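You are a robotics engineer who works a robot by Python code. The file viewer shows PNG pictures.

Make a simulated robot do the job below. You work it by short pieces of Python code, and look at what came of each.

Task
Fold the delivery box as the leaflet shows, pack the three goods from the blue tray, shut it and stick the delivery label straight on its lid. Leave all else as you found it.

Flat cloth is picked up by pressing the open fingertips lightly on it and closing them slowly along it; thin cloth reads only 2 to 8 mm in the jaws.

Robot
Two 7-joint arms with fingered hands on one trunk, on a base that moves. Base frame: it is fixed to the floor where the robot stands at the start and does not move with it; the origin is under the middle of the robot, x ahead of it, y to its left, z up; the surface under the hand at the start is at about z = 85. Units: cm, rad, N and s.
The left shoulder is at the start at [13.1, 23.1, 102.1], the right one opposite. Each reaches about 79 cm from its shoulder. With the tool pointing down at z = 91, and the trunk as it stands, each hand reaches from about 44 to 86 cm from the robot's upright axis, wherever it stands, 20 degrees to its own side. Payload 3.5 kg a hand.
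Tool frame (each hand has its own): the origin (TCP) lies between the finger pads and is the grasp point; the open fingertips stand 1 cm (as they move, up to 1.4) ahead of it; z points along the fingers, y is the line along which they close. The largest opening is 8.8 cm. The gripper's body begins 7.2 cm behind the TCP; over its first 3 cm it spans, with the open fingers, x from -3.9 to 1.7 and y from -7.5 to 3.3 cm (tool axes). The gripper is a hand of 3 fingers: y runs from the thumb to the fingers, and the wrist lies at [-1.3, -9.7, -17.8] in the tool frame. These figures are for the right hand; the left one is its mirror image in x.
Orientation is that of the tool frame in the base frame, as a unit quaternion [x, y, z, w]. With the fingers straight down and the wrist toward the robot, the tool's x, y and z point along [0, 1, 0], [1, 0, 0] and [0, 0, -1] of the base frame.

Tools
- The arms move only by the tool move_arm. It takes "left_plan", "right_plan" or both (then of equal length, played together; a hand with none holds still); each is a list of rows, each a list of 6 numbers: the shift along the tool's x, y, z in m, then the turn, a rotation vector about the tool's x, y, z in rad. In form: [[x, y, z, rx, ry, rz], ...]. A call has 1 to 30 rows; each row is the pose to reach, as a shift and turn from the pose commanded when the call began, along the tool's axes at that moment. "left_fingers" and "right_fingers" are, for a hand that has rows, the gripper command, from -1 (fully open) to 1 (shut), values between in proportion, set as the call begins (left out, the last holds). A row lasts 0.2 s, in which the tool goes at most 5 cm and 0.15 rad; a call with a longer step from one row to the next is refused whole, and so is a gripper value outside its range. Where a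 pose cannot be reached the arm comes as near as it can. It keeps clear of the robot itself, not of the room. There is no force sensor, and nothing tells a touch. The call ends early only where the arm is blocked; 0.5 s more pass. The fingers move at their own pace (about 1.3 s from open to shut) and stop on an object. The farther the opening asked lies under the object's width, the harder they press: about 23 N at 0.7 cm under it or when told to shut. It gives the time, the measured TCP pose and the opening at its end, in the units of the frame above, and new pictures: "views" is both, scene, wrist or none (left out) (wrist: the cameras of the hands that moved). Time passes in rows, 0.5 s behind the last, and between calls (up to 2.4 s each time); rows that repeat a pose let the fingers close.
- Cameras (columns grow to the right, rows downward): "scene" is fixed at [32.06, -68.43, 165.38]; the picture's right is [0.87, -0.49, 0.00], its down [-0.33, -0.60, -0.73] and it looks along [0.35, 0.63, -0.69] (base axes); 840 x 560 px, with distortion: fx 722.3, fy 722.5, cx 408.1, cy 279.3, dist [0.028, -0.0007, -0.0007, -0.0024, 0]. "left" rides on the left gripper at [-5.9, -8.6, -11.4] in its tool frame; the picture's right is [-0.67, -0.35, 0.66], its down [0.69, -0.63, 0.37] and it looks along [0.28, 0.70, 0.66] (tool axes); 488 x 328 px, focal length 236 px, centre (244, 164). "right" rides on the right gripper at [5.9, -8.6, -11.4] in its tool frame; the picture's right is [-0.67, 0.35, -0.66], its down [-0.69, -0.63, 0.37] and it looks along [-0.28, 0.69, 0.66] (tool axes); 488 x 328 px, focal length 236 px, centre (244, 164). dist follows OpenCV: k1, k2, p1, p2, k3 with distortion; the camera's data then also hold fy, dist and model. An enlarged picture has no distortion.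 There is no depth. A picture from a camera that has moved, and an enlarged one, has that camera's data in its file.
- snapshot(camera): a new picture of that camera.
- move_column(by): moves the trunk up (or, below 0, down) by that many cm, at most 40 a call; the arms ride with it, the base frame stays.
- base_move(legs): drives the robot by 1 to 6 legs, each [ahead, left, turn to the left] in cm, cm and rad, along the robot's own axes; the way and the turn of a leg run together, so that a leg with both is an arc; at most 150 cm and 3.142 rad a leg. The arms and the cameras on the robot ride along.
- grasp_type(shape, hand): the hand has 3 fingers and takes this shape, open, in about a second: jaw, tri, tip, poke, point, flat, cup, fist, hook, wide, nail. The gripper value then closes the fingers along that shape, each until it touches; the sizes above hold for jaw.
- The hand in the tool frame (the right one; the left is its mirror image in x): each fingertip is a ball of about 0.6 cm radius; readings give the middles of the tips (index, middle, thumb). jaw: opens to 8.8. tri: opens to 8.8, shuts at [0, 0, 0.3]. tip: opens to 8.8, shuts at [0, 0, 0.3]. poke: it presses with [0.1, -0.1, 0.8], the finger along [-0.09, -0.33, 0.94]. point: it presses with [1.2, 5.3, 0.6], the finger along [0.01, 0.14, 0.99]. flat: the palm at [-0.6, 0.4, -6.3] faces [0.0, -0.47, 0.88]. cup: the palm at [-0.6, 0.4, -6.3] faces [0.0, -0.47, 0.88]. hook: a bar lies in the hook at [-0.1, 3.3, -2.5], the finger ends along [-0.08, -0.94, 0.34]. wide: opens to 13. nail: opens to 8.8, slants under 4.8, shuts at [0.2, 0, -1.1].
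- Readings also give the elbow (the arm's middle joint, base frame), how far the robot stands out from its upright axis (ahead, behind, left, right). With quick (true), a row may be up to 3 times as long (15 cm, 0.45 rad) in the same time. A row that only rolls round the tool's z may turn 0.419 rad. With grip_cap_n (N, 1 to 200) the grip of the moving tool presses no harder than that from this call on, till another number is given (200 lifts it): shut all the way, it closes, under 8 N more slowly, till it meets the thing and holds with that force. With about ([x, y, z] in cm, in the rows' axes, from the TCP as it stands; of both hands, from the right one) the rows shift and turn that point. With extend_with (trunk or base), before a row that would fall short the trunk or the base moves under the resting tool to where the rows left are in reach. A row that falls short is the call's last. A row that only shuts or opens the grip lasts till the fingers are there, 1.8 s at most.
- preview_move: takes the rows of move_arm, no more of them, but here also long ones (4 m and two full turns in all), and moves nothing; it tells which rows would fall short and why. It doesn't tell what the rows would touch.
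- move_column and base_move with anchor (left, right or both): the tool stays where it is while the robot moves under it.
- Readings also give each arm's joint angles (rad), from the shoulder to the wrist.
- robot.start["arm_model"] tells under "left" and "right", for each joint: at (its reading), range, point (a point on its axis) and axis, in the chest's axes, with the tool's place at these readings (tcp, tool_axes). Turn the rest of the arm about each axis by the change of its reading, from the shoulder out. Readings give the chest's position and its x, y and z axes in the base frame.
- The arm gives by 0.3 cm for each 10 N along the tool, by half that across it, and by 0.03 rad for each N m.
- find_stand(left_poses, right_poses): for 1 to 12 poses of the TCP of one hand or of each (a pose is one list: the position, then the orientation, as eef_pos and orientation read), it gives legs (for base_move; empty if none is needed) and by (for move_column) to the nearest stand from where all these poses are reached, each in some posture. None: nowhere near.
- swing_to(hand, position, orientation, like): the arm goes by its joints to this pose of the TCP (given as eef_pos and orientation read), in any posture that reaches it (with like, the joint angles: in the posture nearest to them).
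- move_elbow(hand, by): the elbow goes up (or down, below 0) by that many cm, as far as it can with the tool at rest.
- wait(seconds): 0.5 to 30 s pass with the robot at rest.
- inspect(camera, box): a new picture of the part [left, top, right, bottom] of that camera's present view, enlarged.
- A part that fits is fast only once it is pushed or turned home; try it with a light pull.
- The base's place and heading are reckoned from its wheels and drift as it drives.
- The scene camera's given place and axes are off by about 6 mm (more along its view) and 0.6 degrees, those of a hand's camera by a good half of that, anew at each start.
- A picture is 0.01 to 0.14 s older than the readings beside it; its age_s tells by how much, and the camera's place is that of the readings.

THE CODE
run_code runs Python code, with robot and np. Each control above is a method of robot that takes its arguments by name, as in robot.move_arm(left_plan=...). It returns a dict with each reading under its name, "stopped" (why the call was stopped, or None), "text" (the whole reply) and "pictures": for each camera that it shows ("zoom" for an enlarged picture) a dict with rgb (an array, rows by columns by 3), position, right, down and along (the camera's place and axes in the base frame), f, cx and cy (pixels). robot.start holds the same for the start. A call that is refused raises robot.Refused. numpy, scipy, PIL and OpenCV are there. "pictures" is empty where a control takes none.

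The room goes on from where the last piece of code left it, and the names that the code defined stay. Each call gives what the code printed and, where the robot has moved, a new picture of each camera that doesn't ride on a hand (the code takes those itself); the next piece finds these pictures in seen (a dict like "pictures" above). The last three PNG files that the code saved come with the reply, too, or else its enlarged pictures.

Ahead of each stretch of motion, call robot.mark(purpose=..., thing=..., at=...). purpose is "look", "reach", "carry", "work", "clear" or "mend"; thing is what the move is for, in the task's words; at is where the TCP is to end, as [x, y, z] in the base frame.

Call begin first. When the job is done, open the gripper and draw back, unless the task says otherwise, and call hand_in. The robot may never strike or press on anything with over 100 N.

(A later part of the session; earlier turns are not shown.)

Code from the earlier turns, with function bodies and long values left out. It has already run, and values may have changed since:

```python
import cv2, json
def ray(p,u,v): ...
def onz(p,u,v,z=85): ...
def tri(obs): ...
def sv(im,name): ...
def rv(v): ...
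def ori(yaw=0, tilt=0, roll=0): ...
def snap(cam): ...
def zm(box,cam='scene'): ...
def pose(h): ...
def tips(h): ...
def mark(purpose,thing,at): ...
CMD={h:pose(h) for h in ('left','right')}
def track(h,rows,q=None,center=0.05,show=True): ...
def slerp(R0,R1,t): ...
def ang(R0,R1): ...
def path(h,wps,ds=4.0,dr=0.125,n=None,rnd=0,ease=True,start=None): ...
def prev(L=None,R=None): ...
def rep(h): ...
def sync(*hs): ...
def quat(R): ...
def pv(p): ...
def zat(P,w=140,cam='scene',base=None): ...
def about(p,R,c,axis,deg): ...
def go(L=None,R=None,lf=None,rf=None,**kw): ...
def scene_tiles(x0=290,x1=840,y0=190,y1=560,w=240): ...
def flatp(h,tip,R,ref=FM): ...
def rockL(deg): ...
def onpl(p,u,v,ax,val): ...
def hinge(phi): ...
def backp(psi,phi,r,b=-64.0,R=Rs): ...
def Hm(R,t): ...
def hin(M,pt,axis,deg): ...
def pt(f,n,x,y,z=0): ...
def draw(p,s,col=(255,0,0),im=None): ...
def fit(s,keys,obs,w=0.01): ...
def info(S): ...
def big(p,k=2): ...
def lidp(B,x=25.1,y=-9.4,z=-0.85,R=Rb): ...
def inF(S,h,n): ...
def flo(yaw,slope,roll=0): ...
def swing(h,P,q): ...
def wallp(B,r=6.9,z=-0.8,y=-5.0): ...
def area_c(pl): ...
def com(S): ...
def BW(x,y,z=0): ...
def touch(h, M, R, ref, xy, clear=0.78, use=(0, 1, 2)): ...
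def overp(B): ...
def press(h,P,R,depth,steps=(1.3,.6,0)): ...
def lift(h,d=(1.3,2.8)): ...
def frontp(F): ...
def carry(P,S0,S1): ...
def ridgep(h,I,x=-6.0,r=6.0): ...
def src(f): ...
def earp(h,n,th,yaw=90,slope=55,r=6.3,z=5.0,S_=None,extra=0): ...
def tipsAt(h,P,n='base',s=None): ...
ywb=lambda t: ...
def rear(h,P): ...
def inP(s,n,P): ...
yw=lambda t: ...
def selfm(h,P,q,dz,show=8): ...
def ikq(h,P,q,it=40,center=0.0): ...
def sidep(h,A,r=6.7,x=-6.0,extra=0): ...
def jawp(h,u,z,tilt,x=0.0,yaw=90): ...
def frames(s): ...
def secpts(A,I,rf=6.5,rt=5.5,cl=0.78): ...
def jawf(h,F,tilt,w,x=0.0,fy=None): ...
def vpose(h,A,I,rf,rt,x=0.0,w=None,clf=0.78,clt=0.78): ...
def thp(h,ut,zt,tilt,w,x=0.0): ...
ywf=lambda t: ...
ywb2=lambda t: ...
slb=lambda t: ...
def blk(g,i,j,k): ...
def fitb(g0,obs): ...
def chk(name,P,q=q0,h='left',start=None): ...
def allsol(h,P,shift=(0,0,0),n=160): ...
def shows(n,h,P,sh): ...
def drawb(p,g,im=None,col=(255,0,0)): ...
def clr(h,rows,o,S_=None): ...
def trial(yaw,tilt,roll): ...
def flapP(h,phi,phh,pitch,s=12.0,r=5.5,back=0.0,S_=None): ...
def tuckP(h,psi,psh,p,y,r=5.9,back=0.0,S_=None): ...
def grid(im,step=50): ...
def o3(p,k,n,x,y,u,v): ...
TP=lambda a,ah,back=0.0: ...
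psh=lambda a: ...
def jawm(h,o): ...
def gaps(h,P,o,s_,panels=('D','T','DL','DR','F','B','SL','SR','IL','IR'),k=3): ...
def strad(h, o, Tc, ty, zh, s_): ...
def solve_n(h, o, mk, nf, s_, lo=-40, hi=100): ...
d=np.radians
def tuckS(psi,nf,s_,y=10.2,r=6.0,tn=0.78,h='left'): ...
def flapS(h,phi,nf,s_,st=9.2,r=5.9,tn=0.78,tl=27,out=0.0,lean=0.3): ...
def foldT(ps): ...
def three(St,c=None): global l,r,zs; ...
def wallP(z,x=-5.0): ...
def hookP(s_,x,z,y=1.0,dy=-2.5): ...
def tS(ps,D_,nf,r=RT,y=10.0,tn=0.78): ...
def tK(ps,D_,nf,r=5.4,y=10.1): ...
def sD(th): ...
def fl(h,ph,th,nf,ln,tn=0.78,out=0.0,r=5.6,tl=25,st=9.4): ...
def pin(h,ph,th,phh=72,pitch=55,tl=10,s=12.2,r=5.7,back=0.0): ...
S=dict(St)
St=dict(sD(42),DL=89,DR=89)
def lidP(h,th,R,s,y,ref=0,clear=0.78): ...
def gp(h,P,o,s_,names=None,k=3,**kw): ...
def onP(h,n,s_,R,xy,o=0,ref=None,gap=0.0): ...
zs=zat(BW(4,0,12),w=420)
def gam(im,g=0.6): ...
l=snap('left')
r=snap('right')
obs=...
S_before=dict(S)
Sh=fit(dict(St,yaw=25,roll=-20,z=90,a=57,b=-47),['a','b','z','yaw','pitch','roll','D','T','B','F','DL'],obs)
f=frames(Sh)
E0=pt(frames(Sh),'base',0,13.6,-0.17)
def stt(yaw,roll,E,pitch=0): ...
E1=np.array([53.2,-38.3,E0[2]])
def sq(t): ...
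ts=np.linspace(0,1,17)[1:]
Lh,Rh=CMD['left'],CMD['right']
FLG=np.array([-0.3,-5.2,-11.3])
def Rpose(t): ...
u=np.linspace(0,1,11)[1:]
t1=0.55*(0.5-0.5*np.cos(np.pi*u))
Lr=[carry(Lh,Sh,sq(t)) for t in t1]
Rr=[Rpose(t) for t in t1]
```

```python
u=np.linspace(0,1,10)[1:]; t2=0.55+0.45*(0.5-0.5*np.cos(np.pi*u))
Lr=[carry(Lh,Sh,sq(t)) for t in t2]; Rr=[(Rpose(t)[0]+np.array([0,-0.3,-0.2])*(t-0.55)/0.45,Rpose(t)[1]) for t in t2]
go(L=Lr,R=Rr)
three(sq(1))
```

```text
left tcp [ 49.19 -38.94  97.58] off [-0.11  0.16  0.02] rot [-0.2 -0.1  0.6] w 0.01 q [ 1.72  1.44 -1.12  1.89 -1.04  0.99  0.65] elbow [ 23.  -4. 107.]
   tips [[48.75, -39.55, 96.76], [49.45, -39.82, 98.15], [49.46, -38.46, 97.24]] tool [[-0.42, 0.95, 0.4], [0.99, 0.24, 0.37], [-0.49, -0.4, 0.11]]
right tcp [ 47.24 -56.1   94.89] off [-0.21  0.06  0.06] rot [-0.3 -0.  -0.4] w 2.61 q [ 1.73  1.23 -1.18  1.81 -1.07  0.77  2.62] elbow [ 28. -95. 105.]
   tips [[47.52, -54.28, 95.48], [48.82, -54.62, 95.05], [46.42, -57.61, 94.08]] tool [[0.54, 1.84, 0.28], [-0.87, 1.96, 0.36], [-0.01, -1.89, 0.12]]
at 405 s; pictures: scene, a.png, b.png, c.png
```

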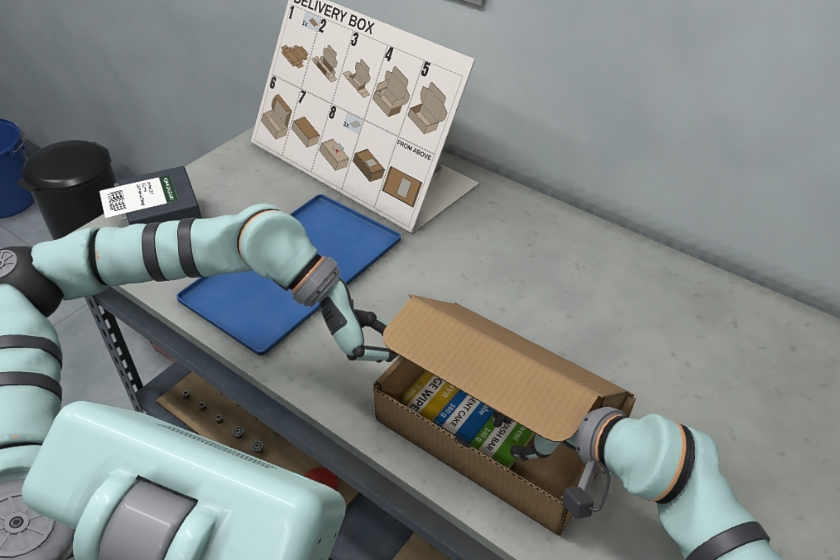

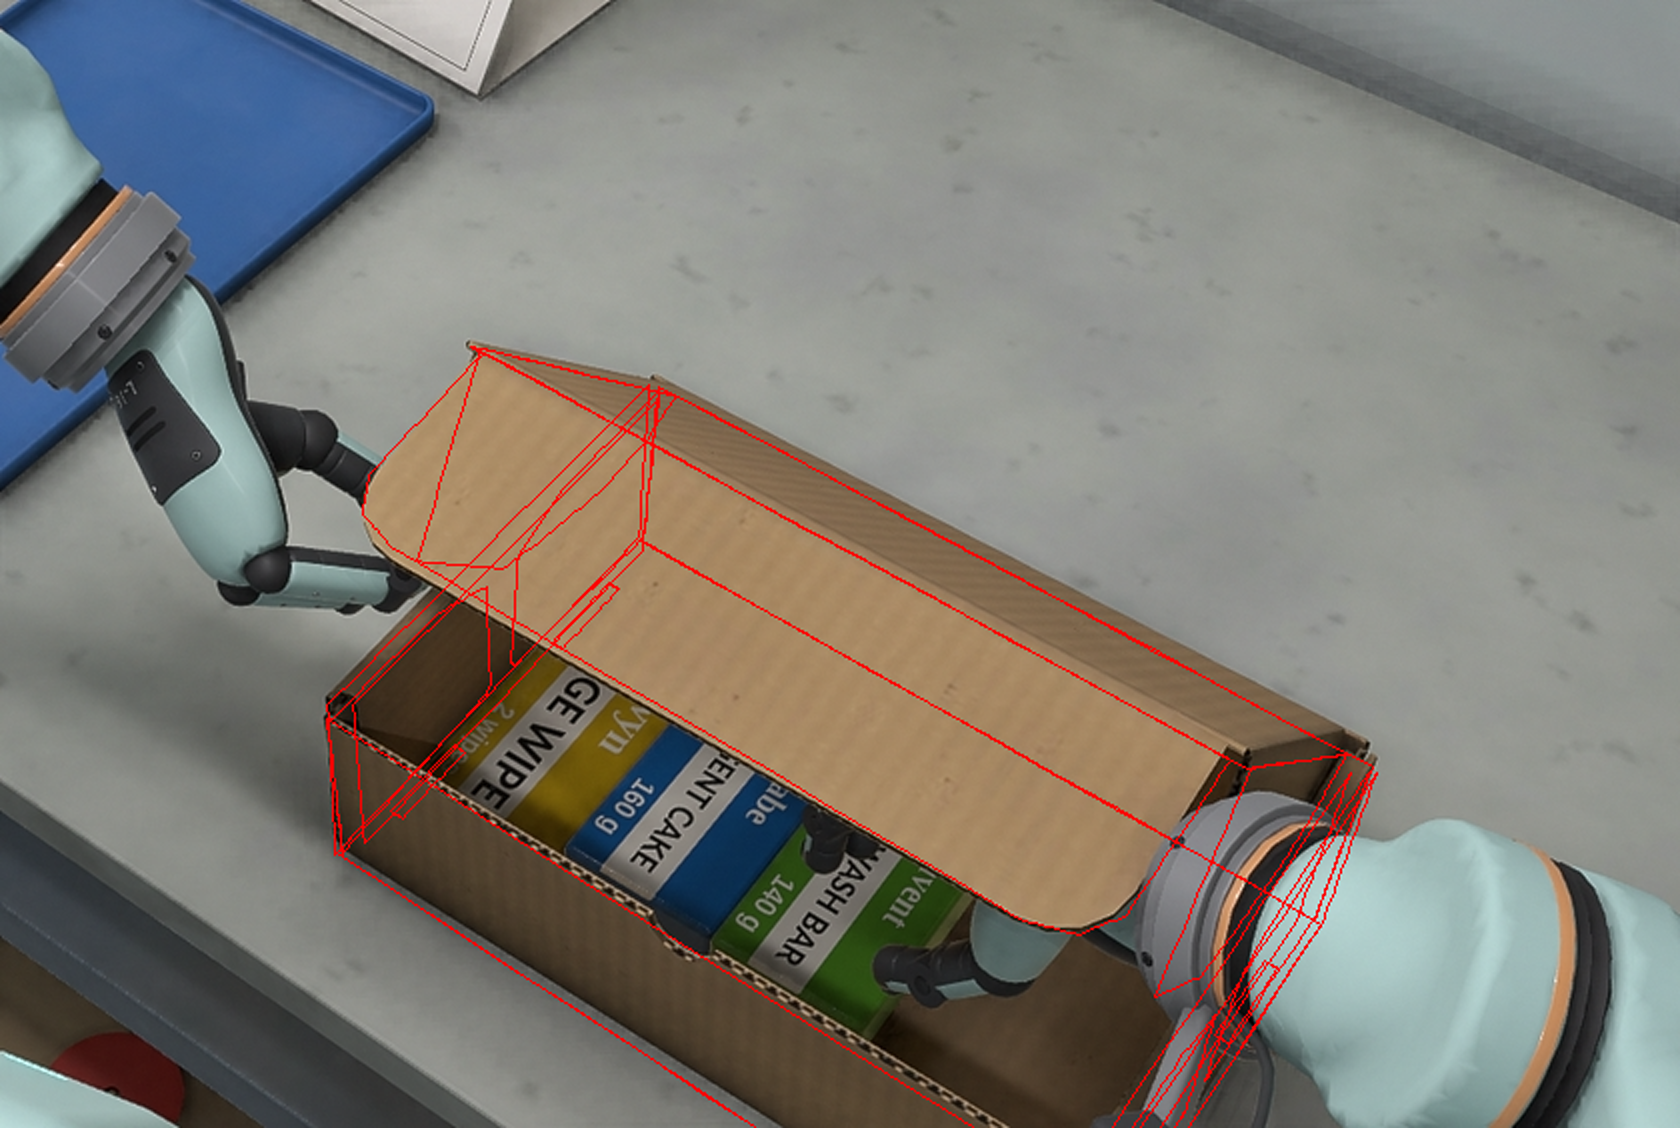

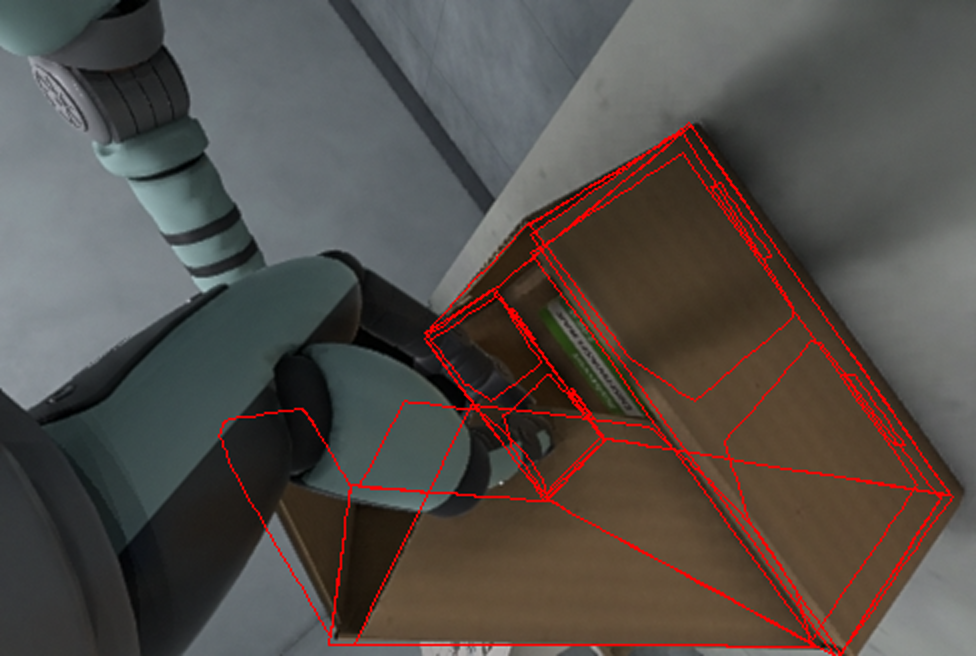

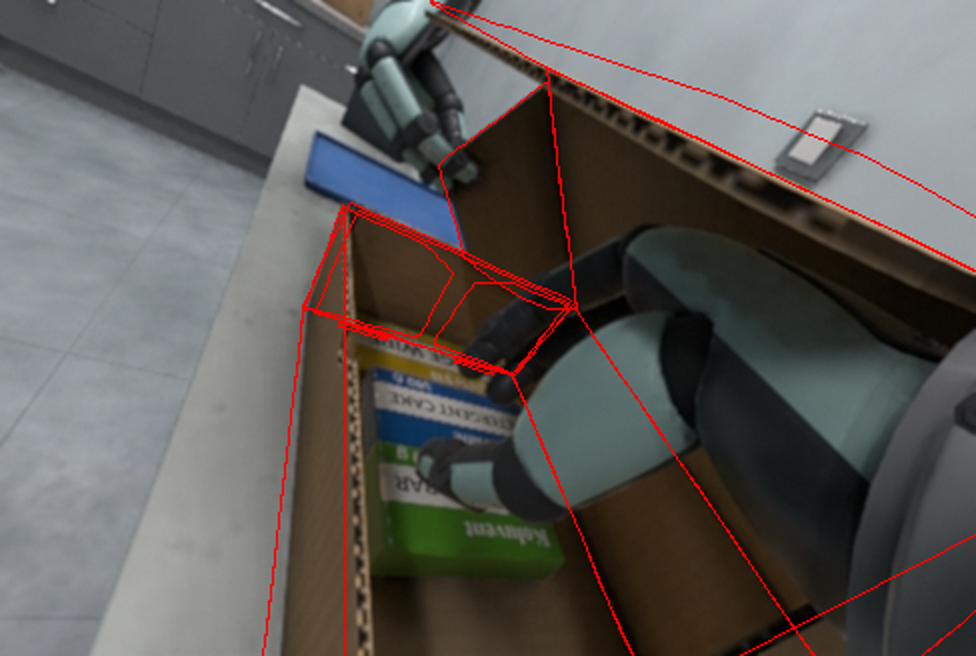

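```python
Sq=sq(1)
zs=zat(BW(-2,0,8),w=330); sv(cv2.resize(gam(zs['rgb'],.75),None,fx=2,fy=2,interpolation=cv2.INTER_CUBIC),'a.png')
r=snap('right'); zr=zm([140,90,330,300],'right'); print(zr['rgb'].shape); sv(cv2.resize(gam(zr['rgb'],.5),None,fx=2,fy=2,interpolation=cv2.INTER_CUBIC),'c.png')
l=snap('left'); sv(cv2.resize(gam(l['rgb']),None,fx=3,fy=3,interpolation=cv2.INTER_CUBIC),'b.png')
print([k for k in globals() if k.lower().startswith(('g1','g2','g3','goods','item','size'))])
```

```text
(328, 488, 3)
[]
at 405 s; pictures: a.png, c.png, b.png
```

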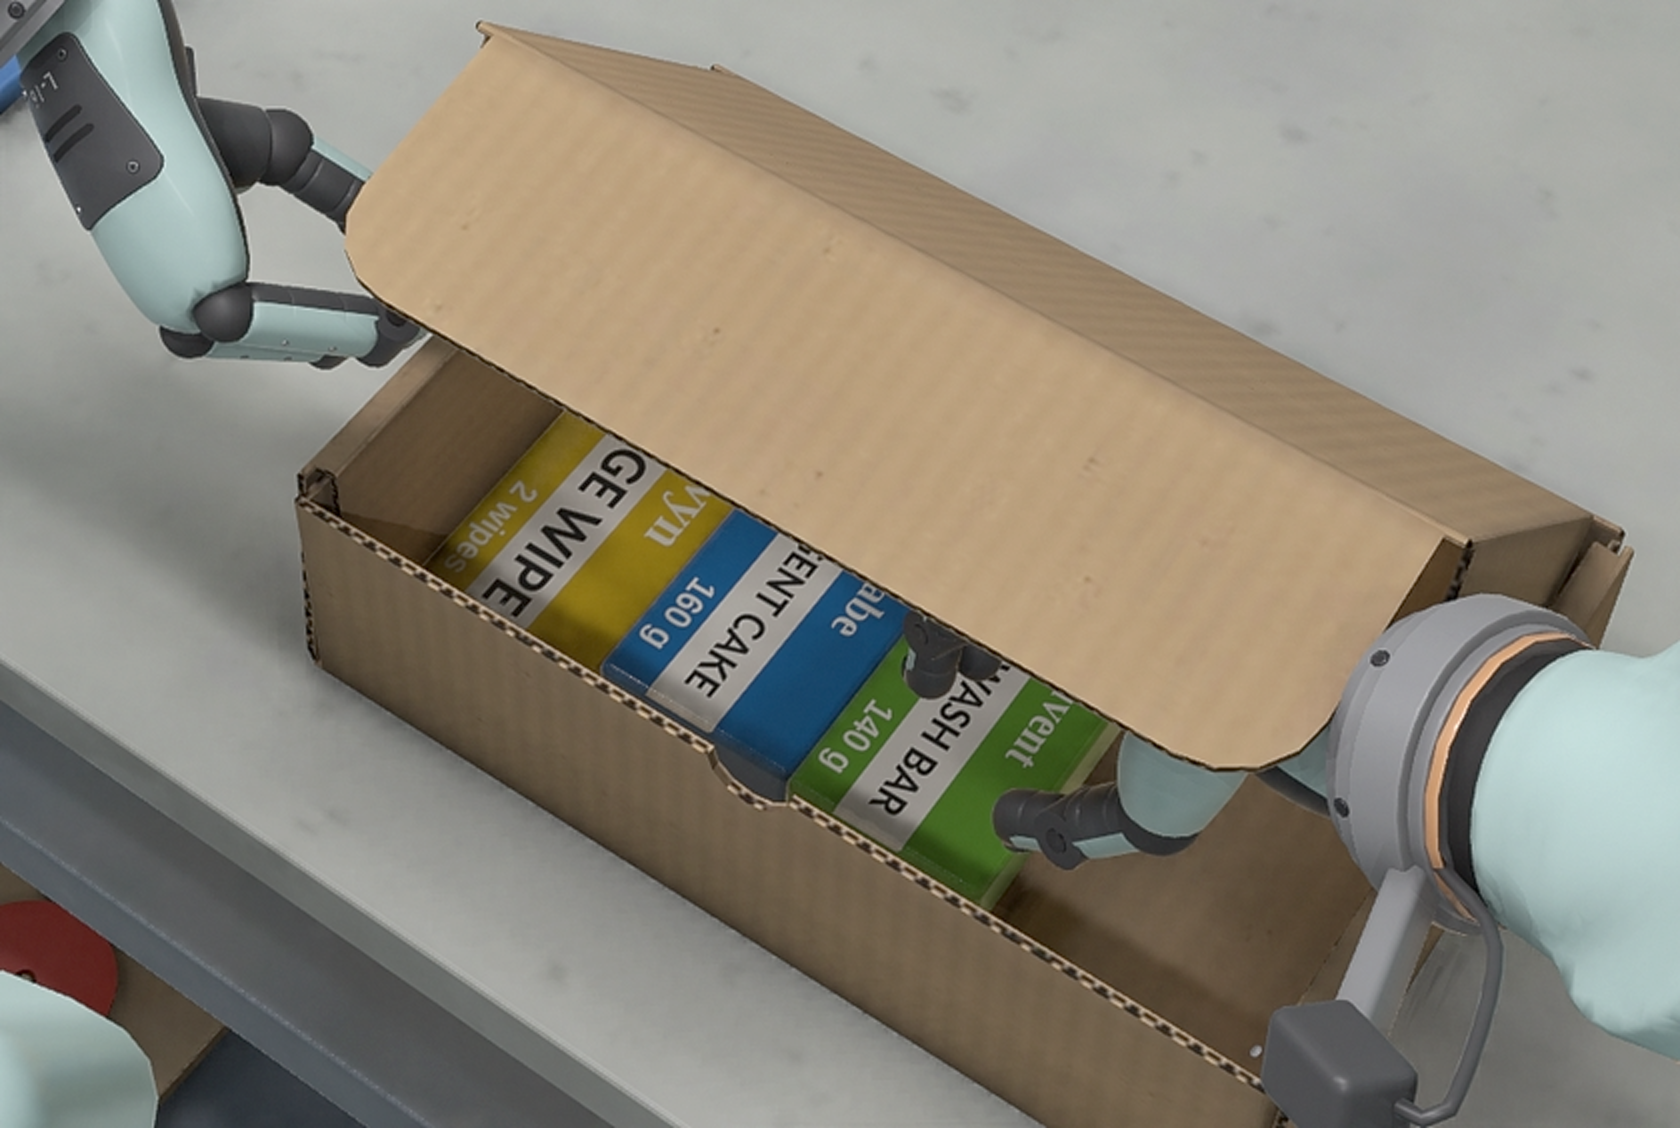

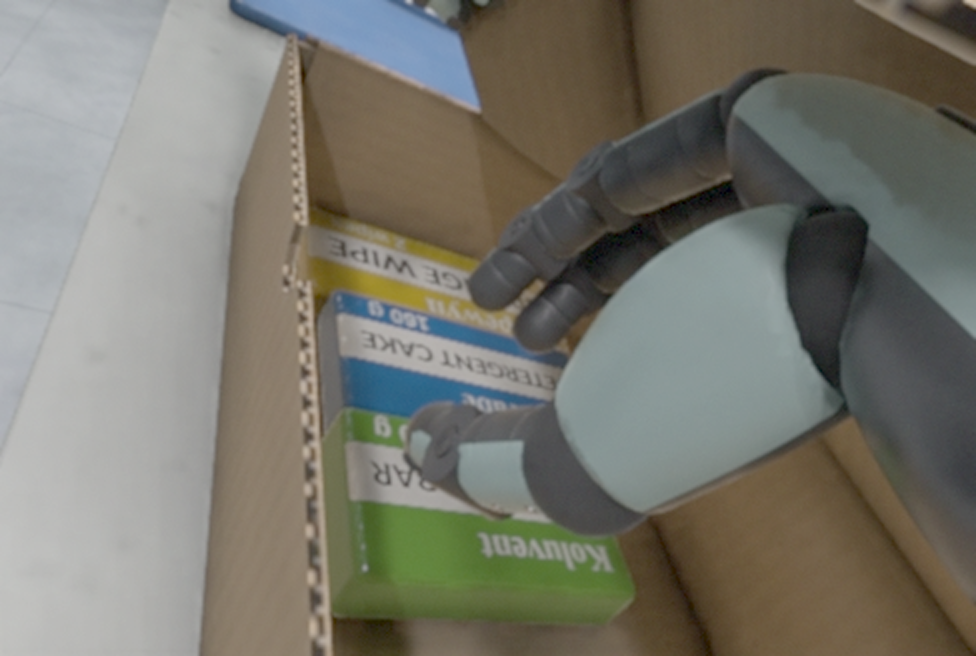

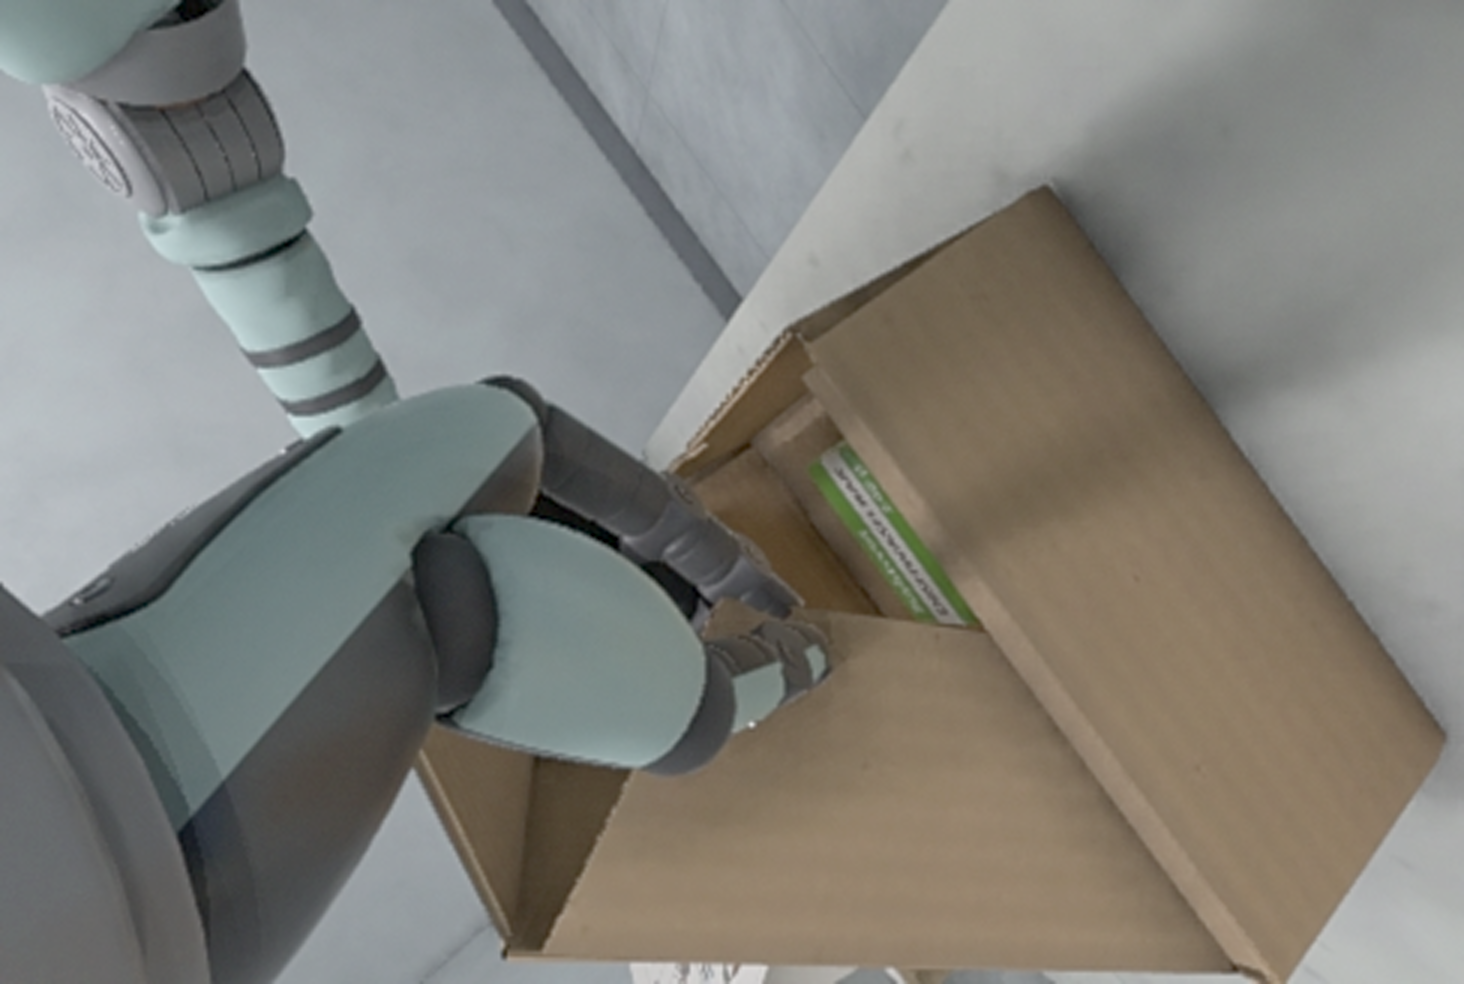

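```python
obs=[o3(zs,2,'SL',-8.8,21.65,301,473),o3(zs,2,'SL',-8.8,13.6,313,662),o3(zs,2,'F',-16.57,13.35,304,502),o3(zs,2,'D',33.47,12.55,481,24),o3(zs,2,'D',33.47,-12.55,1470,542),
o3(zs,2,'SR',8.8,-21.65,1632,552),o3(zs,2,'D',16.57,-12.55,1592,518),o3(zs,2,'T',40.55,10,378,297),o3(zs,2,'T',40.55,-10,1208,771),
o3(l,3,'SL',-8.8,13.6,1047,186),o3(l,3,'SL',8.8,13.6,1447,740),o3(l,3,'SL',-8.8,21.65,803,340),o3(l,3,'D',33.47,12.55,507,955),o3(zr,2,'F',-16.57,13.35,293,36),o3(zr,2,'SL',-8.8,13.6,240,185)]
S1=fit(dict(Sq,z=85.17,roll=0,pitch=0),['a','b','yaw','D','T','B','F'],obs)
S1b=fit(S1,['a','b','z','roll','pitch','yaw','D','T','B','F'],obs)
print('theta',180-S1['B']-S1['D'])
def t2(p,k,u,v): return (p,(u+.5)/k-.5,(v+.5)/k-.5)
def tb(*o):
    P=tri(list(o)); P=P[0] if isinstance(P,tuple) else P
    return inP(S1,'base',P)
print('cake FL',tb(t2(zs,2,612,668),t2(zr,2,336,292)))
print('bar FL',tb(t2(zs,2,800,770),t2(zr,2,346,411)))
print('bar FR',tb(t2(zs,2,985,882),t2(zr,2,365,583)))
print('wipe P of WIPE',tb(t2(zs,2,525,578),t2(zr,2,357,252)))
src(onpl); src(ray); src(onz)
```

```text
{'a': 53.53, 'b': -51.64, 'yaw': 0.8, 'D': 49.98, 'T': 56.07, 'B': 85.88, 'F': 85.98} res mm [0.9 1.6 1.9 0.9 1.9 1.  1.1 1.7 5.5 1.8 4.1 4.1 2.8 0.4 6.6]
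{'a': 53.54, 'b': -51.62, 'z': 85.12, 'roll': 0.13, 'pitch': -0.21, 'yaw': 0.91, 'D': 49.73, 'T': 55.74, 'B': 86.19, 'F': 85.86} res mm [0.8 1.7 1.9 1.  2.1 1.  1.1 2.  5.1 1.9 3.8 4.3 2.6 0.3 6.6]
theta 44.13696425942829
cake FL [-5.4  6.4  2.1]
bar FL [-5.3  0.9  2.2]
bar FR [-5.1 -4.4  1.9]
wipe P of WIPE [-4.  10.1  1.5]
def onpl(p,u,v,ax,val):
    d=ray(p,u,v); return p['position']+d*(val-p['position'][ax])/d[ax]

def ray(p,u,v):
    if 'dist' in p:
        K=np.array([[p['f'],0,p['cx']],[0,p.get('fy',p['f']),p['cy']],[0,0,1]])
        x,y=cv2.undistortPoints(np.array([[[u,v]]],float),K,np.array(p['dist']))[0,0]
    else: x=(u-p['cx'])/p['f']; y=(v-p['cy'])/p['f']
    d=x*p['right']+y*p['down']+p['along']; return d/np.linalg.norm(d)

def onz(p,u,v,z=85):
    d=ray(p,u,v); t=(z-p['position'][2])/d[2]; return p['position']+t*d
at 405 s; pictures: none, as the robot has not moved
```

```python
S.update({k:S1[k] for k in('a','b','yaw','T','B','F')}); S['D']=S1['D']
St=dict(S,DL=89.5,DR=89.5)
def inB(p,k,u,v,z,s_):
    M=np.linalg.inv(frames(s_)['base']); o=(M@np.r_[p['position'],1])[:3]; dd=M[:3,:3]@ray(p,(u+.5)/k-.5,(v+.5)/k-.5)
    return np.round(o+dd*(z-o[2])/dd[2],1)
zt=zat(pt(frames(S_before),'base',4,0,12),w=420)
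for nm,u,v,z in [('wipe BL',511,508,1.5),('wipe BR',660,493,1.5),('cake BL',660,495,2.1),('cake BR',815,476,2.1),('bar BL',822,503,2),('bar BR',978,487,2)]: print(nm,inB(zt,2,u,v,z,Sh))
for z in (1.2,1.5,1.8): print(z,inB(zs,2,565,412,z,S),inB(zs,2,430,562,z,S),inB(zr,2,312,207,z,S),inB(zr,2,470,258,z,S))
pR,RR=CMD['right']; print(np.round(RR,2)); print(gp('right',CMD['right'],2.6,St,k=6))
c=pR+RR@FLG
Ra=ori(72,38,5); print('turn',np.degrees(ang(RR,Ra)))
Q1=(c+np.array([-2.0,-1.6,-0.6])-slerp(RR,Ra,0.6)@FLG,slerp(RR,Ra,0.6))
Q2=(c+np.array([-8.0,-3.5,-0.3])-Ra@FLG,Ra)
Q3=(BW(-16,-7,20),ori(76,25,5))
Q4=(BW(-13,-6,25.5),ori(80,15,5))
rows=path('right',[Q1,Q2,Q3,Q4],ds=2.5,rnd=1)
for i,x in enumerate(rows): print(i,np.round(x[0]-BW(0,0,0),1),gp('right',x,2.6,St))
o=track('right',rows,show=2)
```

```text
wipe BL [ 6.6 12.7  1.5]
wipe BR [6.3 7.1 1.5]
cake BL [5.6 6.9 2.1]
cake BR [5.5 1.3 2.1]
bar BL [4.2 1.  2. ]
bar BR [ 4.  -4.4  2. ]
1.2 [ 1.3 12.7  1.2] [-4.9 12.6  1.2] [-5.7 13.   1.2] [ 2.3 13.   1.2]
1.5 [ 1.1 12.5  1.5] [-5.1 12.4  1.5] [-5.9 12.5  1.5] [ 2.1 12.5  1.5]
1.8 [ 0.9 12.4  1.8] [-5.3 12.3  1.8] [-6.  12.   1.8] [ 1.8 12.   1.8]
[[-0.9   0.42 -0.11]
 [ 0.33  0.82  0.46]
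 [ 0.29  0.38 -0.88]]
[(-1.4, 'T', 'flange'), (0.0, 'DR', 'flange'), (0.3, 'T', 'palm'), (1.2, 'D', 'flange'), (1.7, 'T', 'T3'), (1.8, 'D', 'palm')]
turn 18.799822157808794
0 [-6.3 -4.8  9.9] [(-0.9, 'T', 'flange'), (0.1, 'T', 'palm'), (0.8, 'DR', 'flange')]
1 [-7.  -5.4 10.4] [(-0.4, 'T', 'palm'), (0.3, 'T', 'flange'), (1.3, 'F', 'T0')]
2 [-9.3 -6.1 10.9] [(-0.9, 'T', 'palm'), (1.0, 'T', 'I3'), (1.2, 'T', 'M3')]
3 [-11.6  -6.7  11.6] [(0.8, 'T', 'M3'), (1.2, 'T', 'M2h'), (1.2, 'T', 'palm')]
4 [-13.   -6.9  13.6] [(1.1, 'T', 'M2'), (1.3, 'T', 'M2h'), (1.4, 'T', 'M1h')]
5 [-14.   -7.   15.8] [(1.9, 'T', 'M1'), (2.1, 'T', 'M1h'), (2.5, 'T', 'M2')]
6 [-15.   -7.1  18. ] [(3.2, 'T', 'M0'), (3.5, 'T', 'M1'), (4.0, 'T', 'M1h')]
7 [-15.6  -7.1  20.4] [(4.5, 'T', 'M0'), (5.3, 'T', 'M1'), (5.8, 'T', 'I0')]
8 [-14.5  -6.7  22.5] [(5.1, 'T', 'M0'), (5.6, 'T', 'T0'), (6.0, 'T', 'I0')]
9 [-13.4  -6.3  24.6] [(6.3, 'T', 'M0'), (6.3, 'T', 'T0'), (7.0, 'T', 'I0')]
10 [-12.9  -6.2  25.5] [(6.8, 'T', 'T0'), (6.9, 'T', 'M0'), (7.5, 'T', 'I0')]
0 [ 1.69  1.25 -1.16  1.83 -1.01  0.7   2.54] err 0.00 elbow [ 27. -96. 105.] wrist [ 46. -74. 106.]
2 [ 1.59  1.39 -1.1   2.04 -0.89  0.47  2.44] err 0.00 elbow [ 24. -99. 104.] wrist [ 41. -76. 105.]
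4 [ 1.68  1.52 -1.14  2.17 -0.82  0.44  2.45] err 0.00 elbow [  21. -100.  107.] wrist [ 37. -77. 108.]
6 [ 1.95  1.54 -1.23  2.14 -0.88  0.67  2.54] err 0.00 elbow [ 20. -99. 111.] wrist [ 36. -76. 114.]
8 [ 2.15  1.43 -1.26  1.95 -0.95  0.98  2.52] err 0.00 elbow [ 22. -97. 114.] wrist [ 38. -74. 121.]
10 [ 2.25  1.31 -1.29  1.74 -1.01  1.22  2.43] err 0.00 elbow [ 25. -94. 116.] wrist [ 41. -72. 125.]
at 405 s; pictures: 987_zoom.png
```

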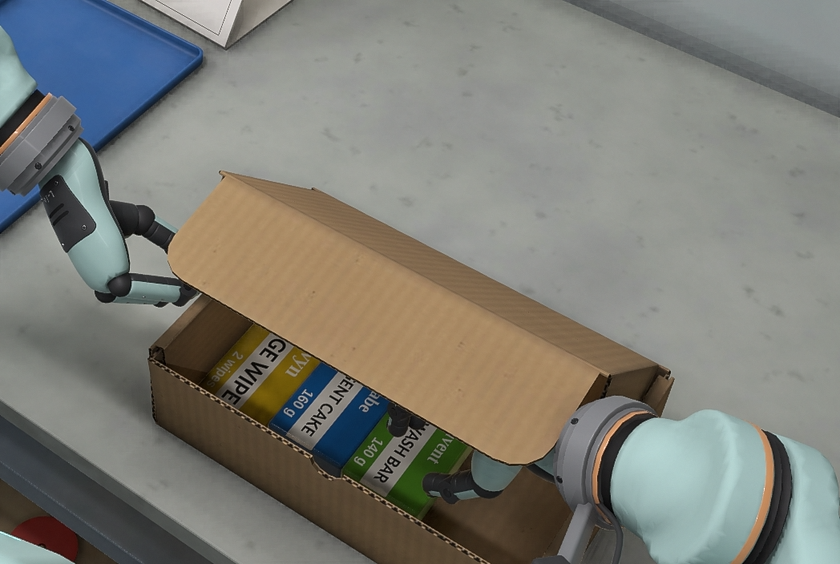

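```python
Q1=(BW(-7.6,-7.4,10.7),ori(72,42,5)); Q2=(BW(-11.5,-10.5,11.6),ori(74,46,3)); Q3=(BW(-16,-11,14),ori(78,38,3)); Q4=(BW(-16.5,-9,21),ori(80,22,5)); Q5=(BW(-12,-6.5,26),ori(80,14,5))
rows=path('right',[Q1,Q2,Q3,Q4,Q5],ds=2.8,rnd=1)
for i,x in enumerate(rows): print(i,np.round(x[0]-BW(0,0,0),1),gp('right',x,2.6,St))
o=track('right',rows,show=1)
```

```text
0 [-6.3 -5.1  9.9] [(-0.6, 'T', 'flange'), (0.2, 'T', 'palm'), (0.9, 'DR', 'flange')]
1 [-6.8 -6.  10.2] [(-0.0, 'T', 'palm'), (1.0, 'T', 'flange'), (1.4, 'F', 'T0')]
2 [-7.2 -7.  10.5] [(-0.1, 'T', 'palm'), (1.2, 'F', 'T0'), (1.7, 'F', 'T1')]
3 [-8.6 -8.4 11. ] [(1.0, 'F', 'T0'), (1.2, 'T', 'palm'), (1.5, 'T', 'I3')]
4 [-10.7 -10.1  11.4] [(1.5, 'T', 'M2h'), (1.7, 'T', 'M2'), (1.8, 'T', 'M3')]
5 [-13.  -10.9  12.5] [(2.2, 'T', 'M2'), (2.4, 'T', 'M1h'), (2.5, 'T', 'M2h')]
6 [-15.4 -11.1  13.8] [(3.8, 'T', 'M1h'), (3.9, 'T', 'M2'), (4.0, 'T', 'M1')]
7 [-16.  -10.6  16.3] [(4.2, 'T', 'M1'), (4.4, 'T', 'M1h'), (4.5, 'T', 'M0')]
8 [-16.2  -9.8  18.9] [(4.7, 'T', 'M0'), (5.1, 'T', 'M1'), (5.6, 'T', 'M1h')]
9 [-15.9  -9.   21.4] [(5.4, 'T', 'M0'), (6.3, 'T', 'M1'), (6.4, 'T', 'T0')]
10 [-14.3  -8.   23.3] [(5.6, 'T', 'M0'), (5.9, 'T', 'T0'), (6.5, 'T', 'I0')]
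11 [-12.6  -7.1  25.2] [(6.4, 'T', 'T0'), (6.6, 'T', 'M0'), (7.1, 'T', 'I0')]
12 [-11.9  -6.7  26. ] [(6.8, 'T', 'T0'), (7.2, 'T', 'M0'), (7.6, 'T', 'I0')]
0 [ 1.68  1.25 -1.15  1.83 -1.    0.71  2.53] err 0.00 elbow [ 27. -96. 104.] wrist [ 46. -74. 106.]
1 [ 1.59  1.31 -1.09  1.9  -0.91  0.59  2.42] err 0.00 elbow [ 25. -97. 103.] wrist [ 44. -76. 105.]
2 [ 1.46  1.35 -0.99  1.96 -0.8   0.5   2.27] err 0.00 elbow [ 24. -99. 102.] wrist [ 43. -77. 103.]
3 [ 1.31  1.4  -0.85  2.03 -0.68  0.47  2.1 ] err 0.00 elbow [  22. -100.  101.] wrist [ 41. -79. 102.]
4 [ 1.16  1.46 -0.71  2.09 -0.57  0.49  1.97] err 0.00 elbow [  19. -102.  100.] wrist [ 39. -81. 102.]
5 [ 1.17  1.55 -0.69  2.15 -0.54  0.53  1.97] err 0.00 elbow [  18. -103.  102.] wrist [ 37. -82. 104.]
6 [ 1.27  1.63 -0.74  2.19 -0.57  0.6   2.04] err 0.00 elbow [  17. -103.  105.] wrist [ 36. -81. 107.]
7 [ 1.52  1.62 -0.86  2.17 -0.74  0.72  2.25] err 0.00 elbow [  18. -102.  107.] wrist [ 36. -80. 111.]
8 [ 1.73  1.57 -0.95  2.1  -0.89  0.89  2.4 ] err 0.00 elbow [  20. -101.  109.] wrist [ 36. -78. 115.]
9 [ 1.9   1.48 -1.    2.   -1.    1.06  2.47] err 0.00 elbow [ 22. -99. 111.] wrist [ 37. -76. 119.]
10 [ 2.01  1.39 -1.05  1.88 -1.06  1.18  2.47] err 0.00 elbow [ 24. -97. 112.] wrist [ 39. -75. 122.]
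11 [ 2.1   1.29 -1.1   1.74 -1.12  1.3   2.45] err 0.00 elbow [ 26. -94. 113.] wrist [ 41. -73. 125.]
12 [ 2.14  1.26 -1.12  1.68 -1.14  1.35  2.43] err 0.00 elbow [ 26. -93. 114.] wrist [ 42. -72. 126.]
at 405 s; pictures: none, as the robot has not moved
```

```python
Q1=(BW(-7.3,-8.4,10.6),ori(72,43,5))
rows=path('right',[Q1,Q2,Q3,(BW(-16.5,-10.3,17),ori(79,31,4))],ds=2.4,rnd=1)
for i,x in enumerate(rows): print(i,np.round(x[0]-BW(0,0,0),1),gp('right',x,2.6,St))
mark('mend','delivery box: draw the hand out from under the lid',rows[-1][0])
go(R=rows); rep('left')
three(St)
```

```text
0 [-6.3 -5.2  9.8] [(-0.4, 'T', 'flange'), (0.2, 'T', 'palm'), (0.9, 'DR', 'flange')]
1 [-6.6 -6.4 10.1] [(0.1, 'T', 'palm'), (1.1, 'DR', 'palm'), (1.3, 'T', 'flange')]
2 [-6.9 -7.6 10.4] [(0.3, 'T', 'palm'), (1.4, 'F', 'T0'), (1.7, 'DR', 'palm')]
3 [-7.8 -8.8 10.7] [(1.0, 'F', 'T0'), (1.4, 'T', 'palm'), (1.5, 'F', 'T1')]
4 [-9.8 -9.8 11.2] [(1.4, 'F', 'T0'), (1.5, 'T', 'M3'), (1.6, 'T', 'M2h')]
5 [-11.7 -10.7  11.8] [(1.8, 'T', 'M2'), (1.9, 'T', 'M2h'), (2.3, 'T', 'M1h')]
6 [-13.7 -11.   12.9] [(2.6, 'T', 'M2'), (2.7, 'T', 'M1h'), (3.0, 'T', 'M2h')]
7 [-15.6 -11.1  14. ] [(4.0, 'T', 'M1h'), (4.1, 'T', 'M1'), (4.1, 'T', 'M2')]
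8 [-16.2 -10.7  16.1] [(4.4, 'T', 'M1'), (4.5, 'T', 'M1h'), (4.7, 'T', 'M0')]
9 [-16.4 -10.5  17. ] [(4.6, 'T', 'M1'), (4.7, 'T', 'M0'), (4.9, 'T', 'M1h')]
right tcp [ 37.2  -62.24 102.26] off [ 0.02 -0.06  0.09] rot [-0.3 -0.  -0.3] w 2.61 q [ 1.47  1.6  -0.72  2.17 -0.87  0.8   2.39] elbow [  18. -102.  106.]
   tips [[37.06, -60.45, 102.99], [38.47, -60.58, 102.89], [36.83, -63.76, 101.19]] tool [[0.54, 1.84, 0.28], [-0.87, 1.96, 0.36], [-0.01, -1.89, 0.12]]
left tcp [ 49.14 -39.05  97.63] off [-0.16  0.05  0.07] rot [-0.3 -0.   0.4] w 0.03 q [ 1.72  1.44 -1.12  1.89 -1.03  0.99  0.65] elbow [ 23.  -4. 107.]
   tips [[48.7, -39.66, 96.81], [49.29, -39.93, 98.15], [49.35, -38.63, 97.34]] tool [[-0.42, 0.95, 0.4], [0.93, 0.33, 0.31], [-0.43, -0.33, 0.07]]
at 407 s; pictures: scene, a.png, b.png, c.png
```

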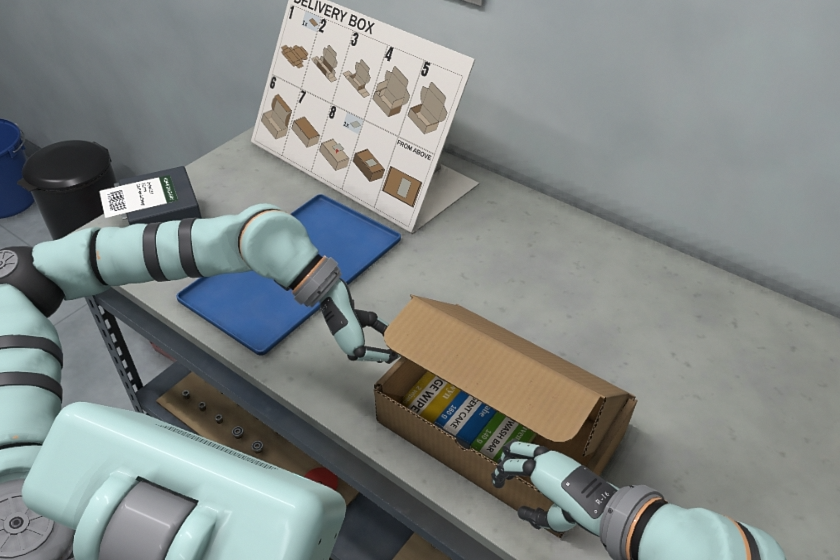

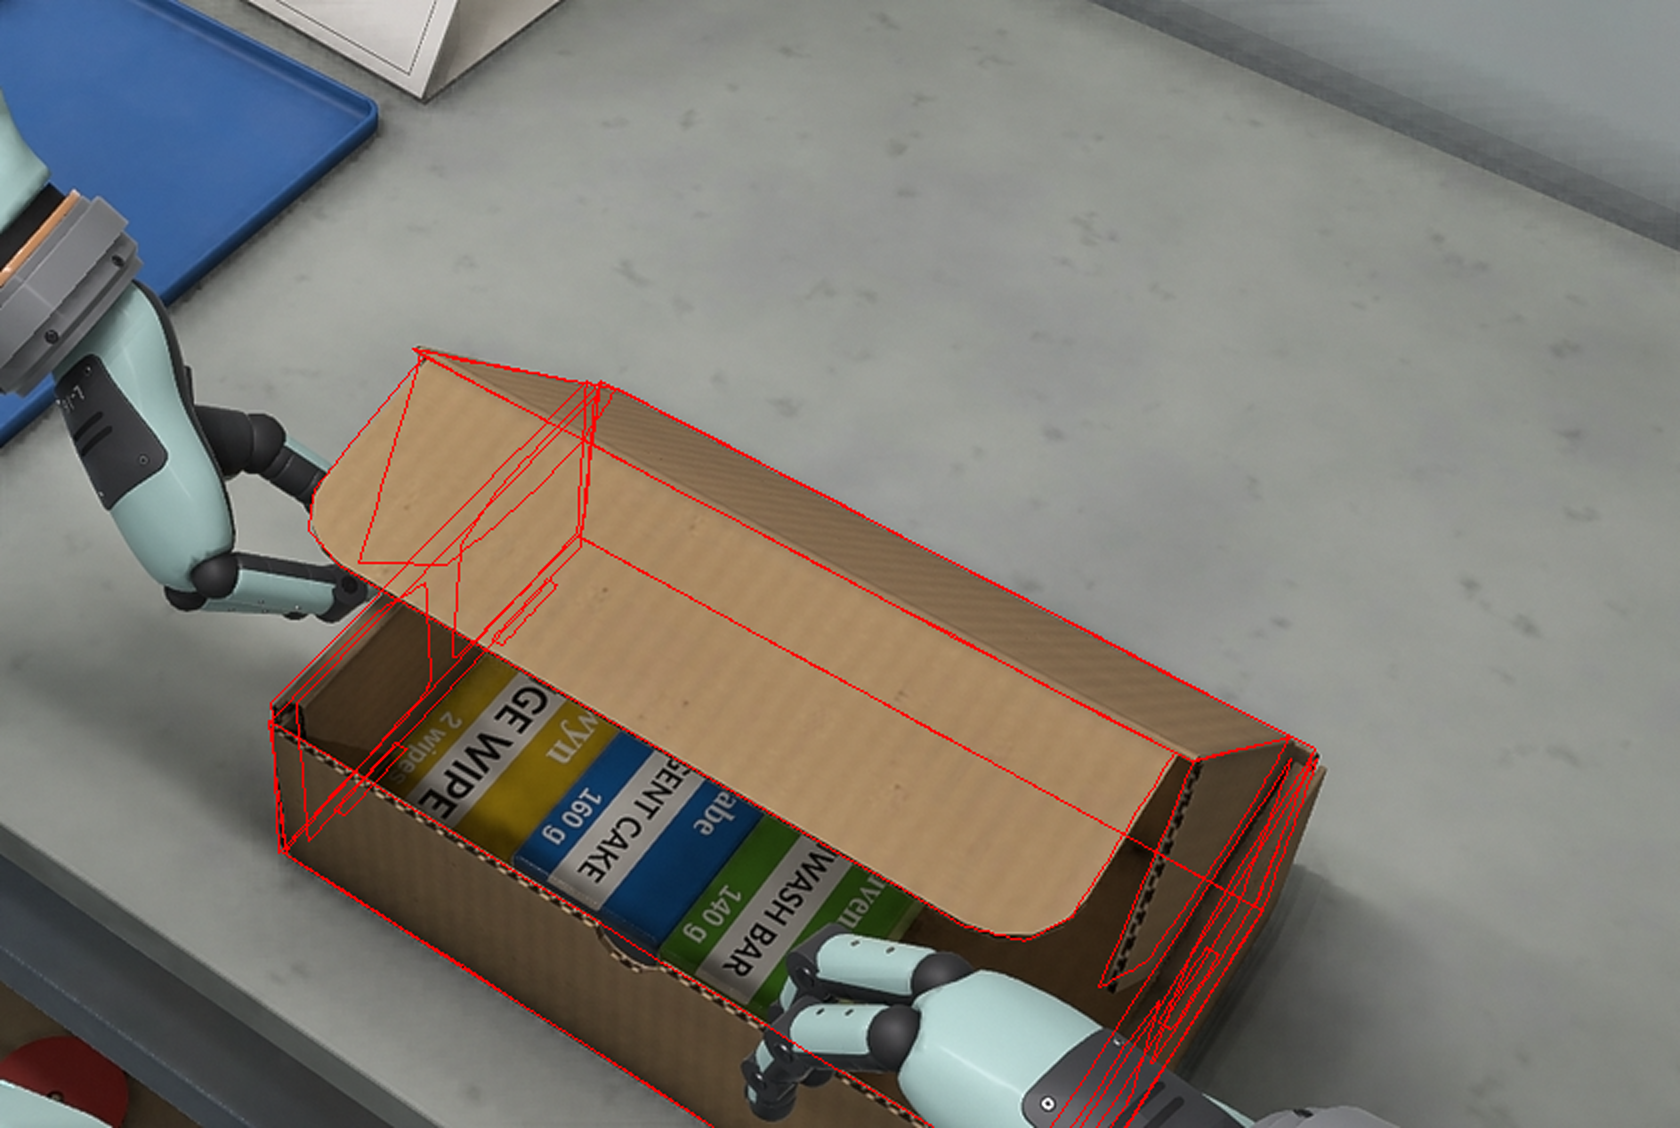

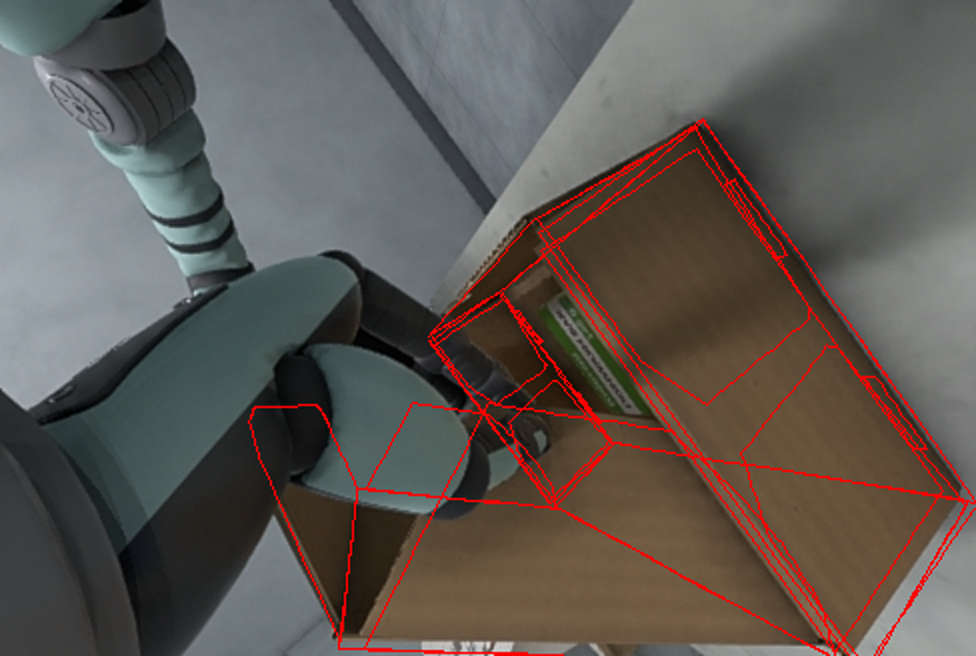

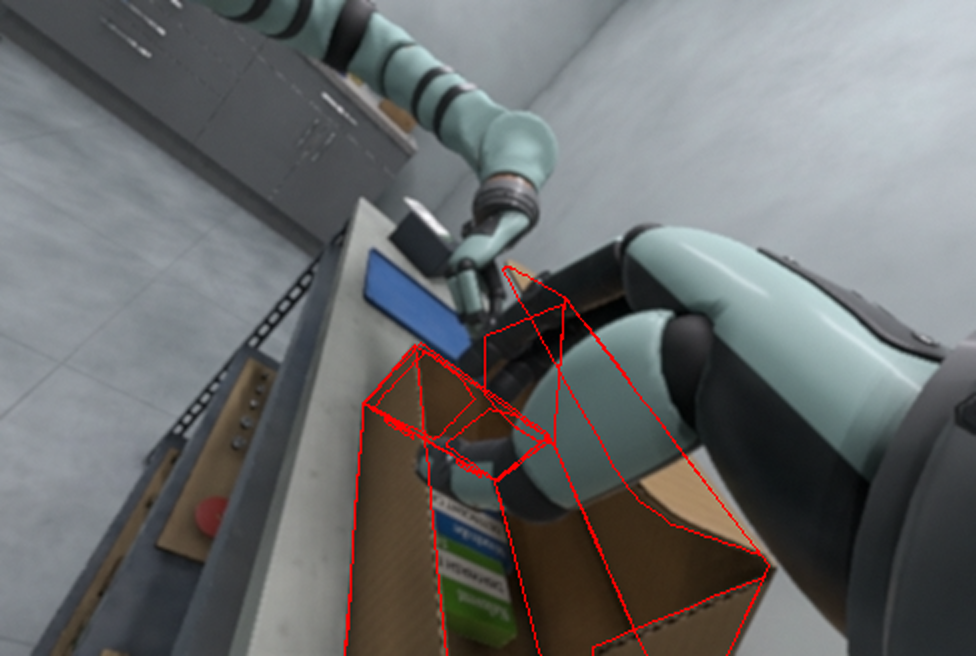

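```python
def lowest(h,R,o=0):
    sph=jawm(h,o)[3]; k=min(sph,key=lambda t:(R@t[1])[2]-t[2]); return k
def onTop(h,R,xyz,o=0):
    nm,c,r_=lowest(h,R,o); return BW(*xyz)+[0,0,r_]-R@c,R
for th in (44,50,55):
  s_=dict(sD(th),DL=89.5,DR=89.5)
  for x in (-4.5,-3,-1.5):
    best=[]
    for yaw in range(-90,31,15):
      for tilt in range(-10,41,10):
        for roll in (-30,-15,0,15,30):
          R=ori(yaw,tilt,roll)
          g=min(gaps('left',onTop('left',R,(x,y,1.5)),0,s_,panels=('D','T','DL','F','IL'),k=1)[0] for y in (9.3,6.5))
          best.append((g,yaw,tilt,roll))
    best.sort(key=lambda t:-t[0][0]); print(th,x,best[:4])
```

```text
44 -4.5 [((1.2, 'F', 'T3'), 30, 10, 0), ((0.8, 'F', 'T2h'), 15, 0, 0), ((0.8, 'F', 'T3'), 15, 10, 0), ((0.7, 'DL', 'palm'), -30, 10, 0)]
44 -3 [((1.0, 'F', 'flange'), 30, 10, -15), ((0.9, 'F', 'T3'), 15, 10, -15), ((0.8, 'T', 'wrist'), 15, 10, 15), ((0.7, 'F', 'T3'), 0, 10, 15)]
44 -1.5 [((0.8, 'F', 'flange'), 30, 10, -15), ((0.6, 'DL', 'palm'), 15, 10, -15), ((0.4, 'T', 'wrist'), -15, 10, 15), ((0.3, 'T', 'wrist'), 0, 10, 15)]
50 -4.5 [((1.2, 'F', 'T3'), 30, 10, 0), ((0.9, 'IL', 'M2h'), 30, 0, 0), ((0.8, 'F', 'T3'), -30, 10, 0), ((0.8, 'F', 'T2h'), 0, 0, -15)]
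50 -3 [((1.2, 'F', 'flange'), 30, 10, 0), ((1.1, 'F', 'flange'), 0, 10, 0), ((1.1, 'F', 'flange'), 15, 10, 0), ((1.0, 'DL', 'flange'), -15, 10, 0)]
50 -1.5 [((1.0, 'F', 'flange'), -30, 0, 30), ((0.9, 'T', 'wrist'), -45, 0, 30), ((0.9, 'DL', 'flange'), -30, 10, 15), ((0.9, 'F', 'flange'), -15, 10, 15)]
55 -4.5 [((1.2, 'F', 'T2h'), 15, 0, 15), ((1.2, 'F', 'T3'), 30, 10, 0), ((0.9, 'F', 'T3'), -15, -10, 30), ((0.9, 'F', 'T2h'), -15, 0, 0)]
55 -3 [((1.6, 'IL', 'M0'), -15, 0, 15), ((1.4, 'T', 'wrist'), -30, 0, 15), ((1.4, 'T', 'wrist'), 0, 0, 15), ((1.3, 'T', 'wrist'), -30, -10, 30)]
55 -1.5 [((1.3, 'DL', 'palm'), 0, 10, 0), ((1.3, 'F', 'flange'), 15, 10, 0), ((1.2, 'IL', 'M1'), 30, 10, 0), ((1.1, 'F', 'flange'), -15, 0, 30)]
at 407 s; pictures: none, as the robot has not moved
```

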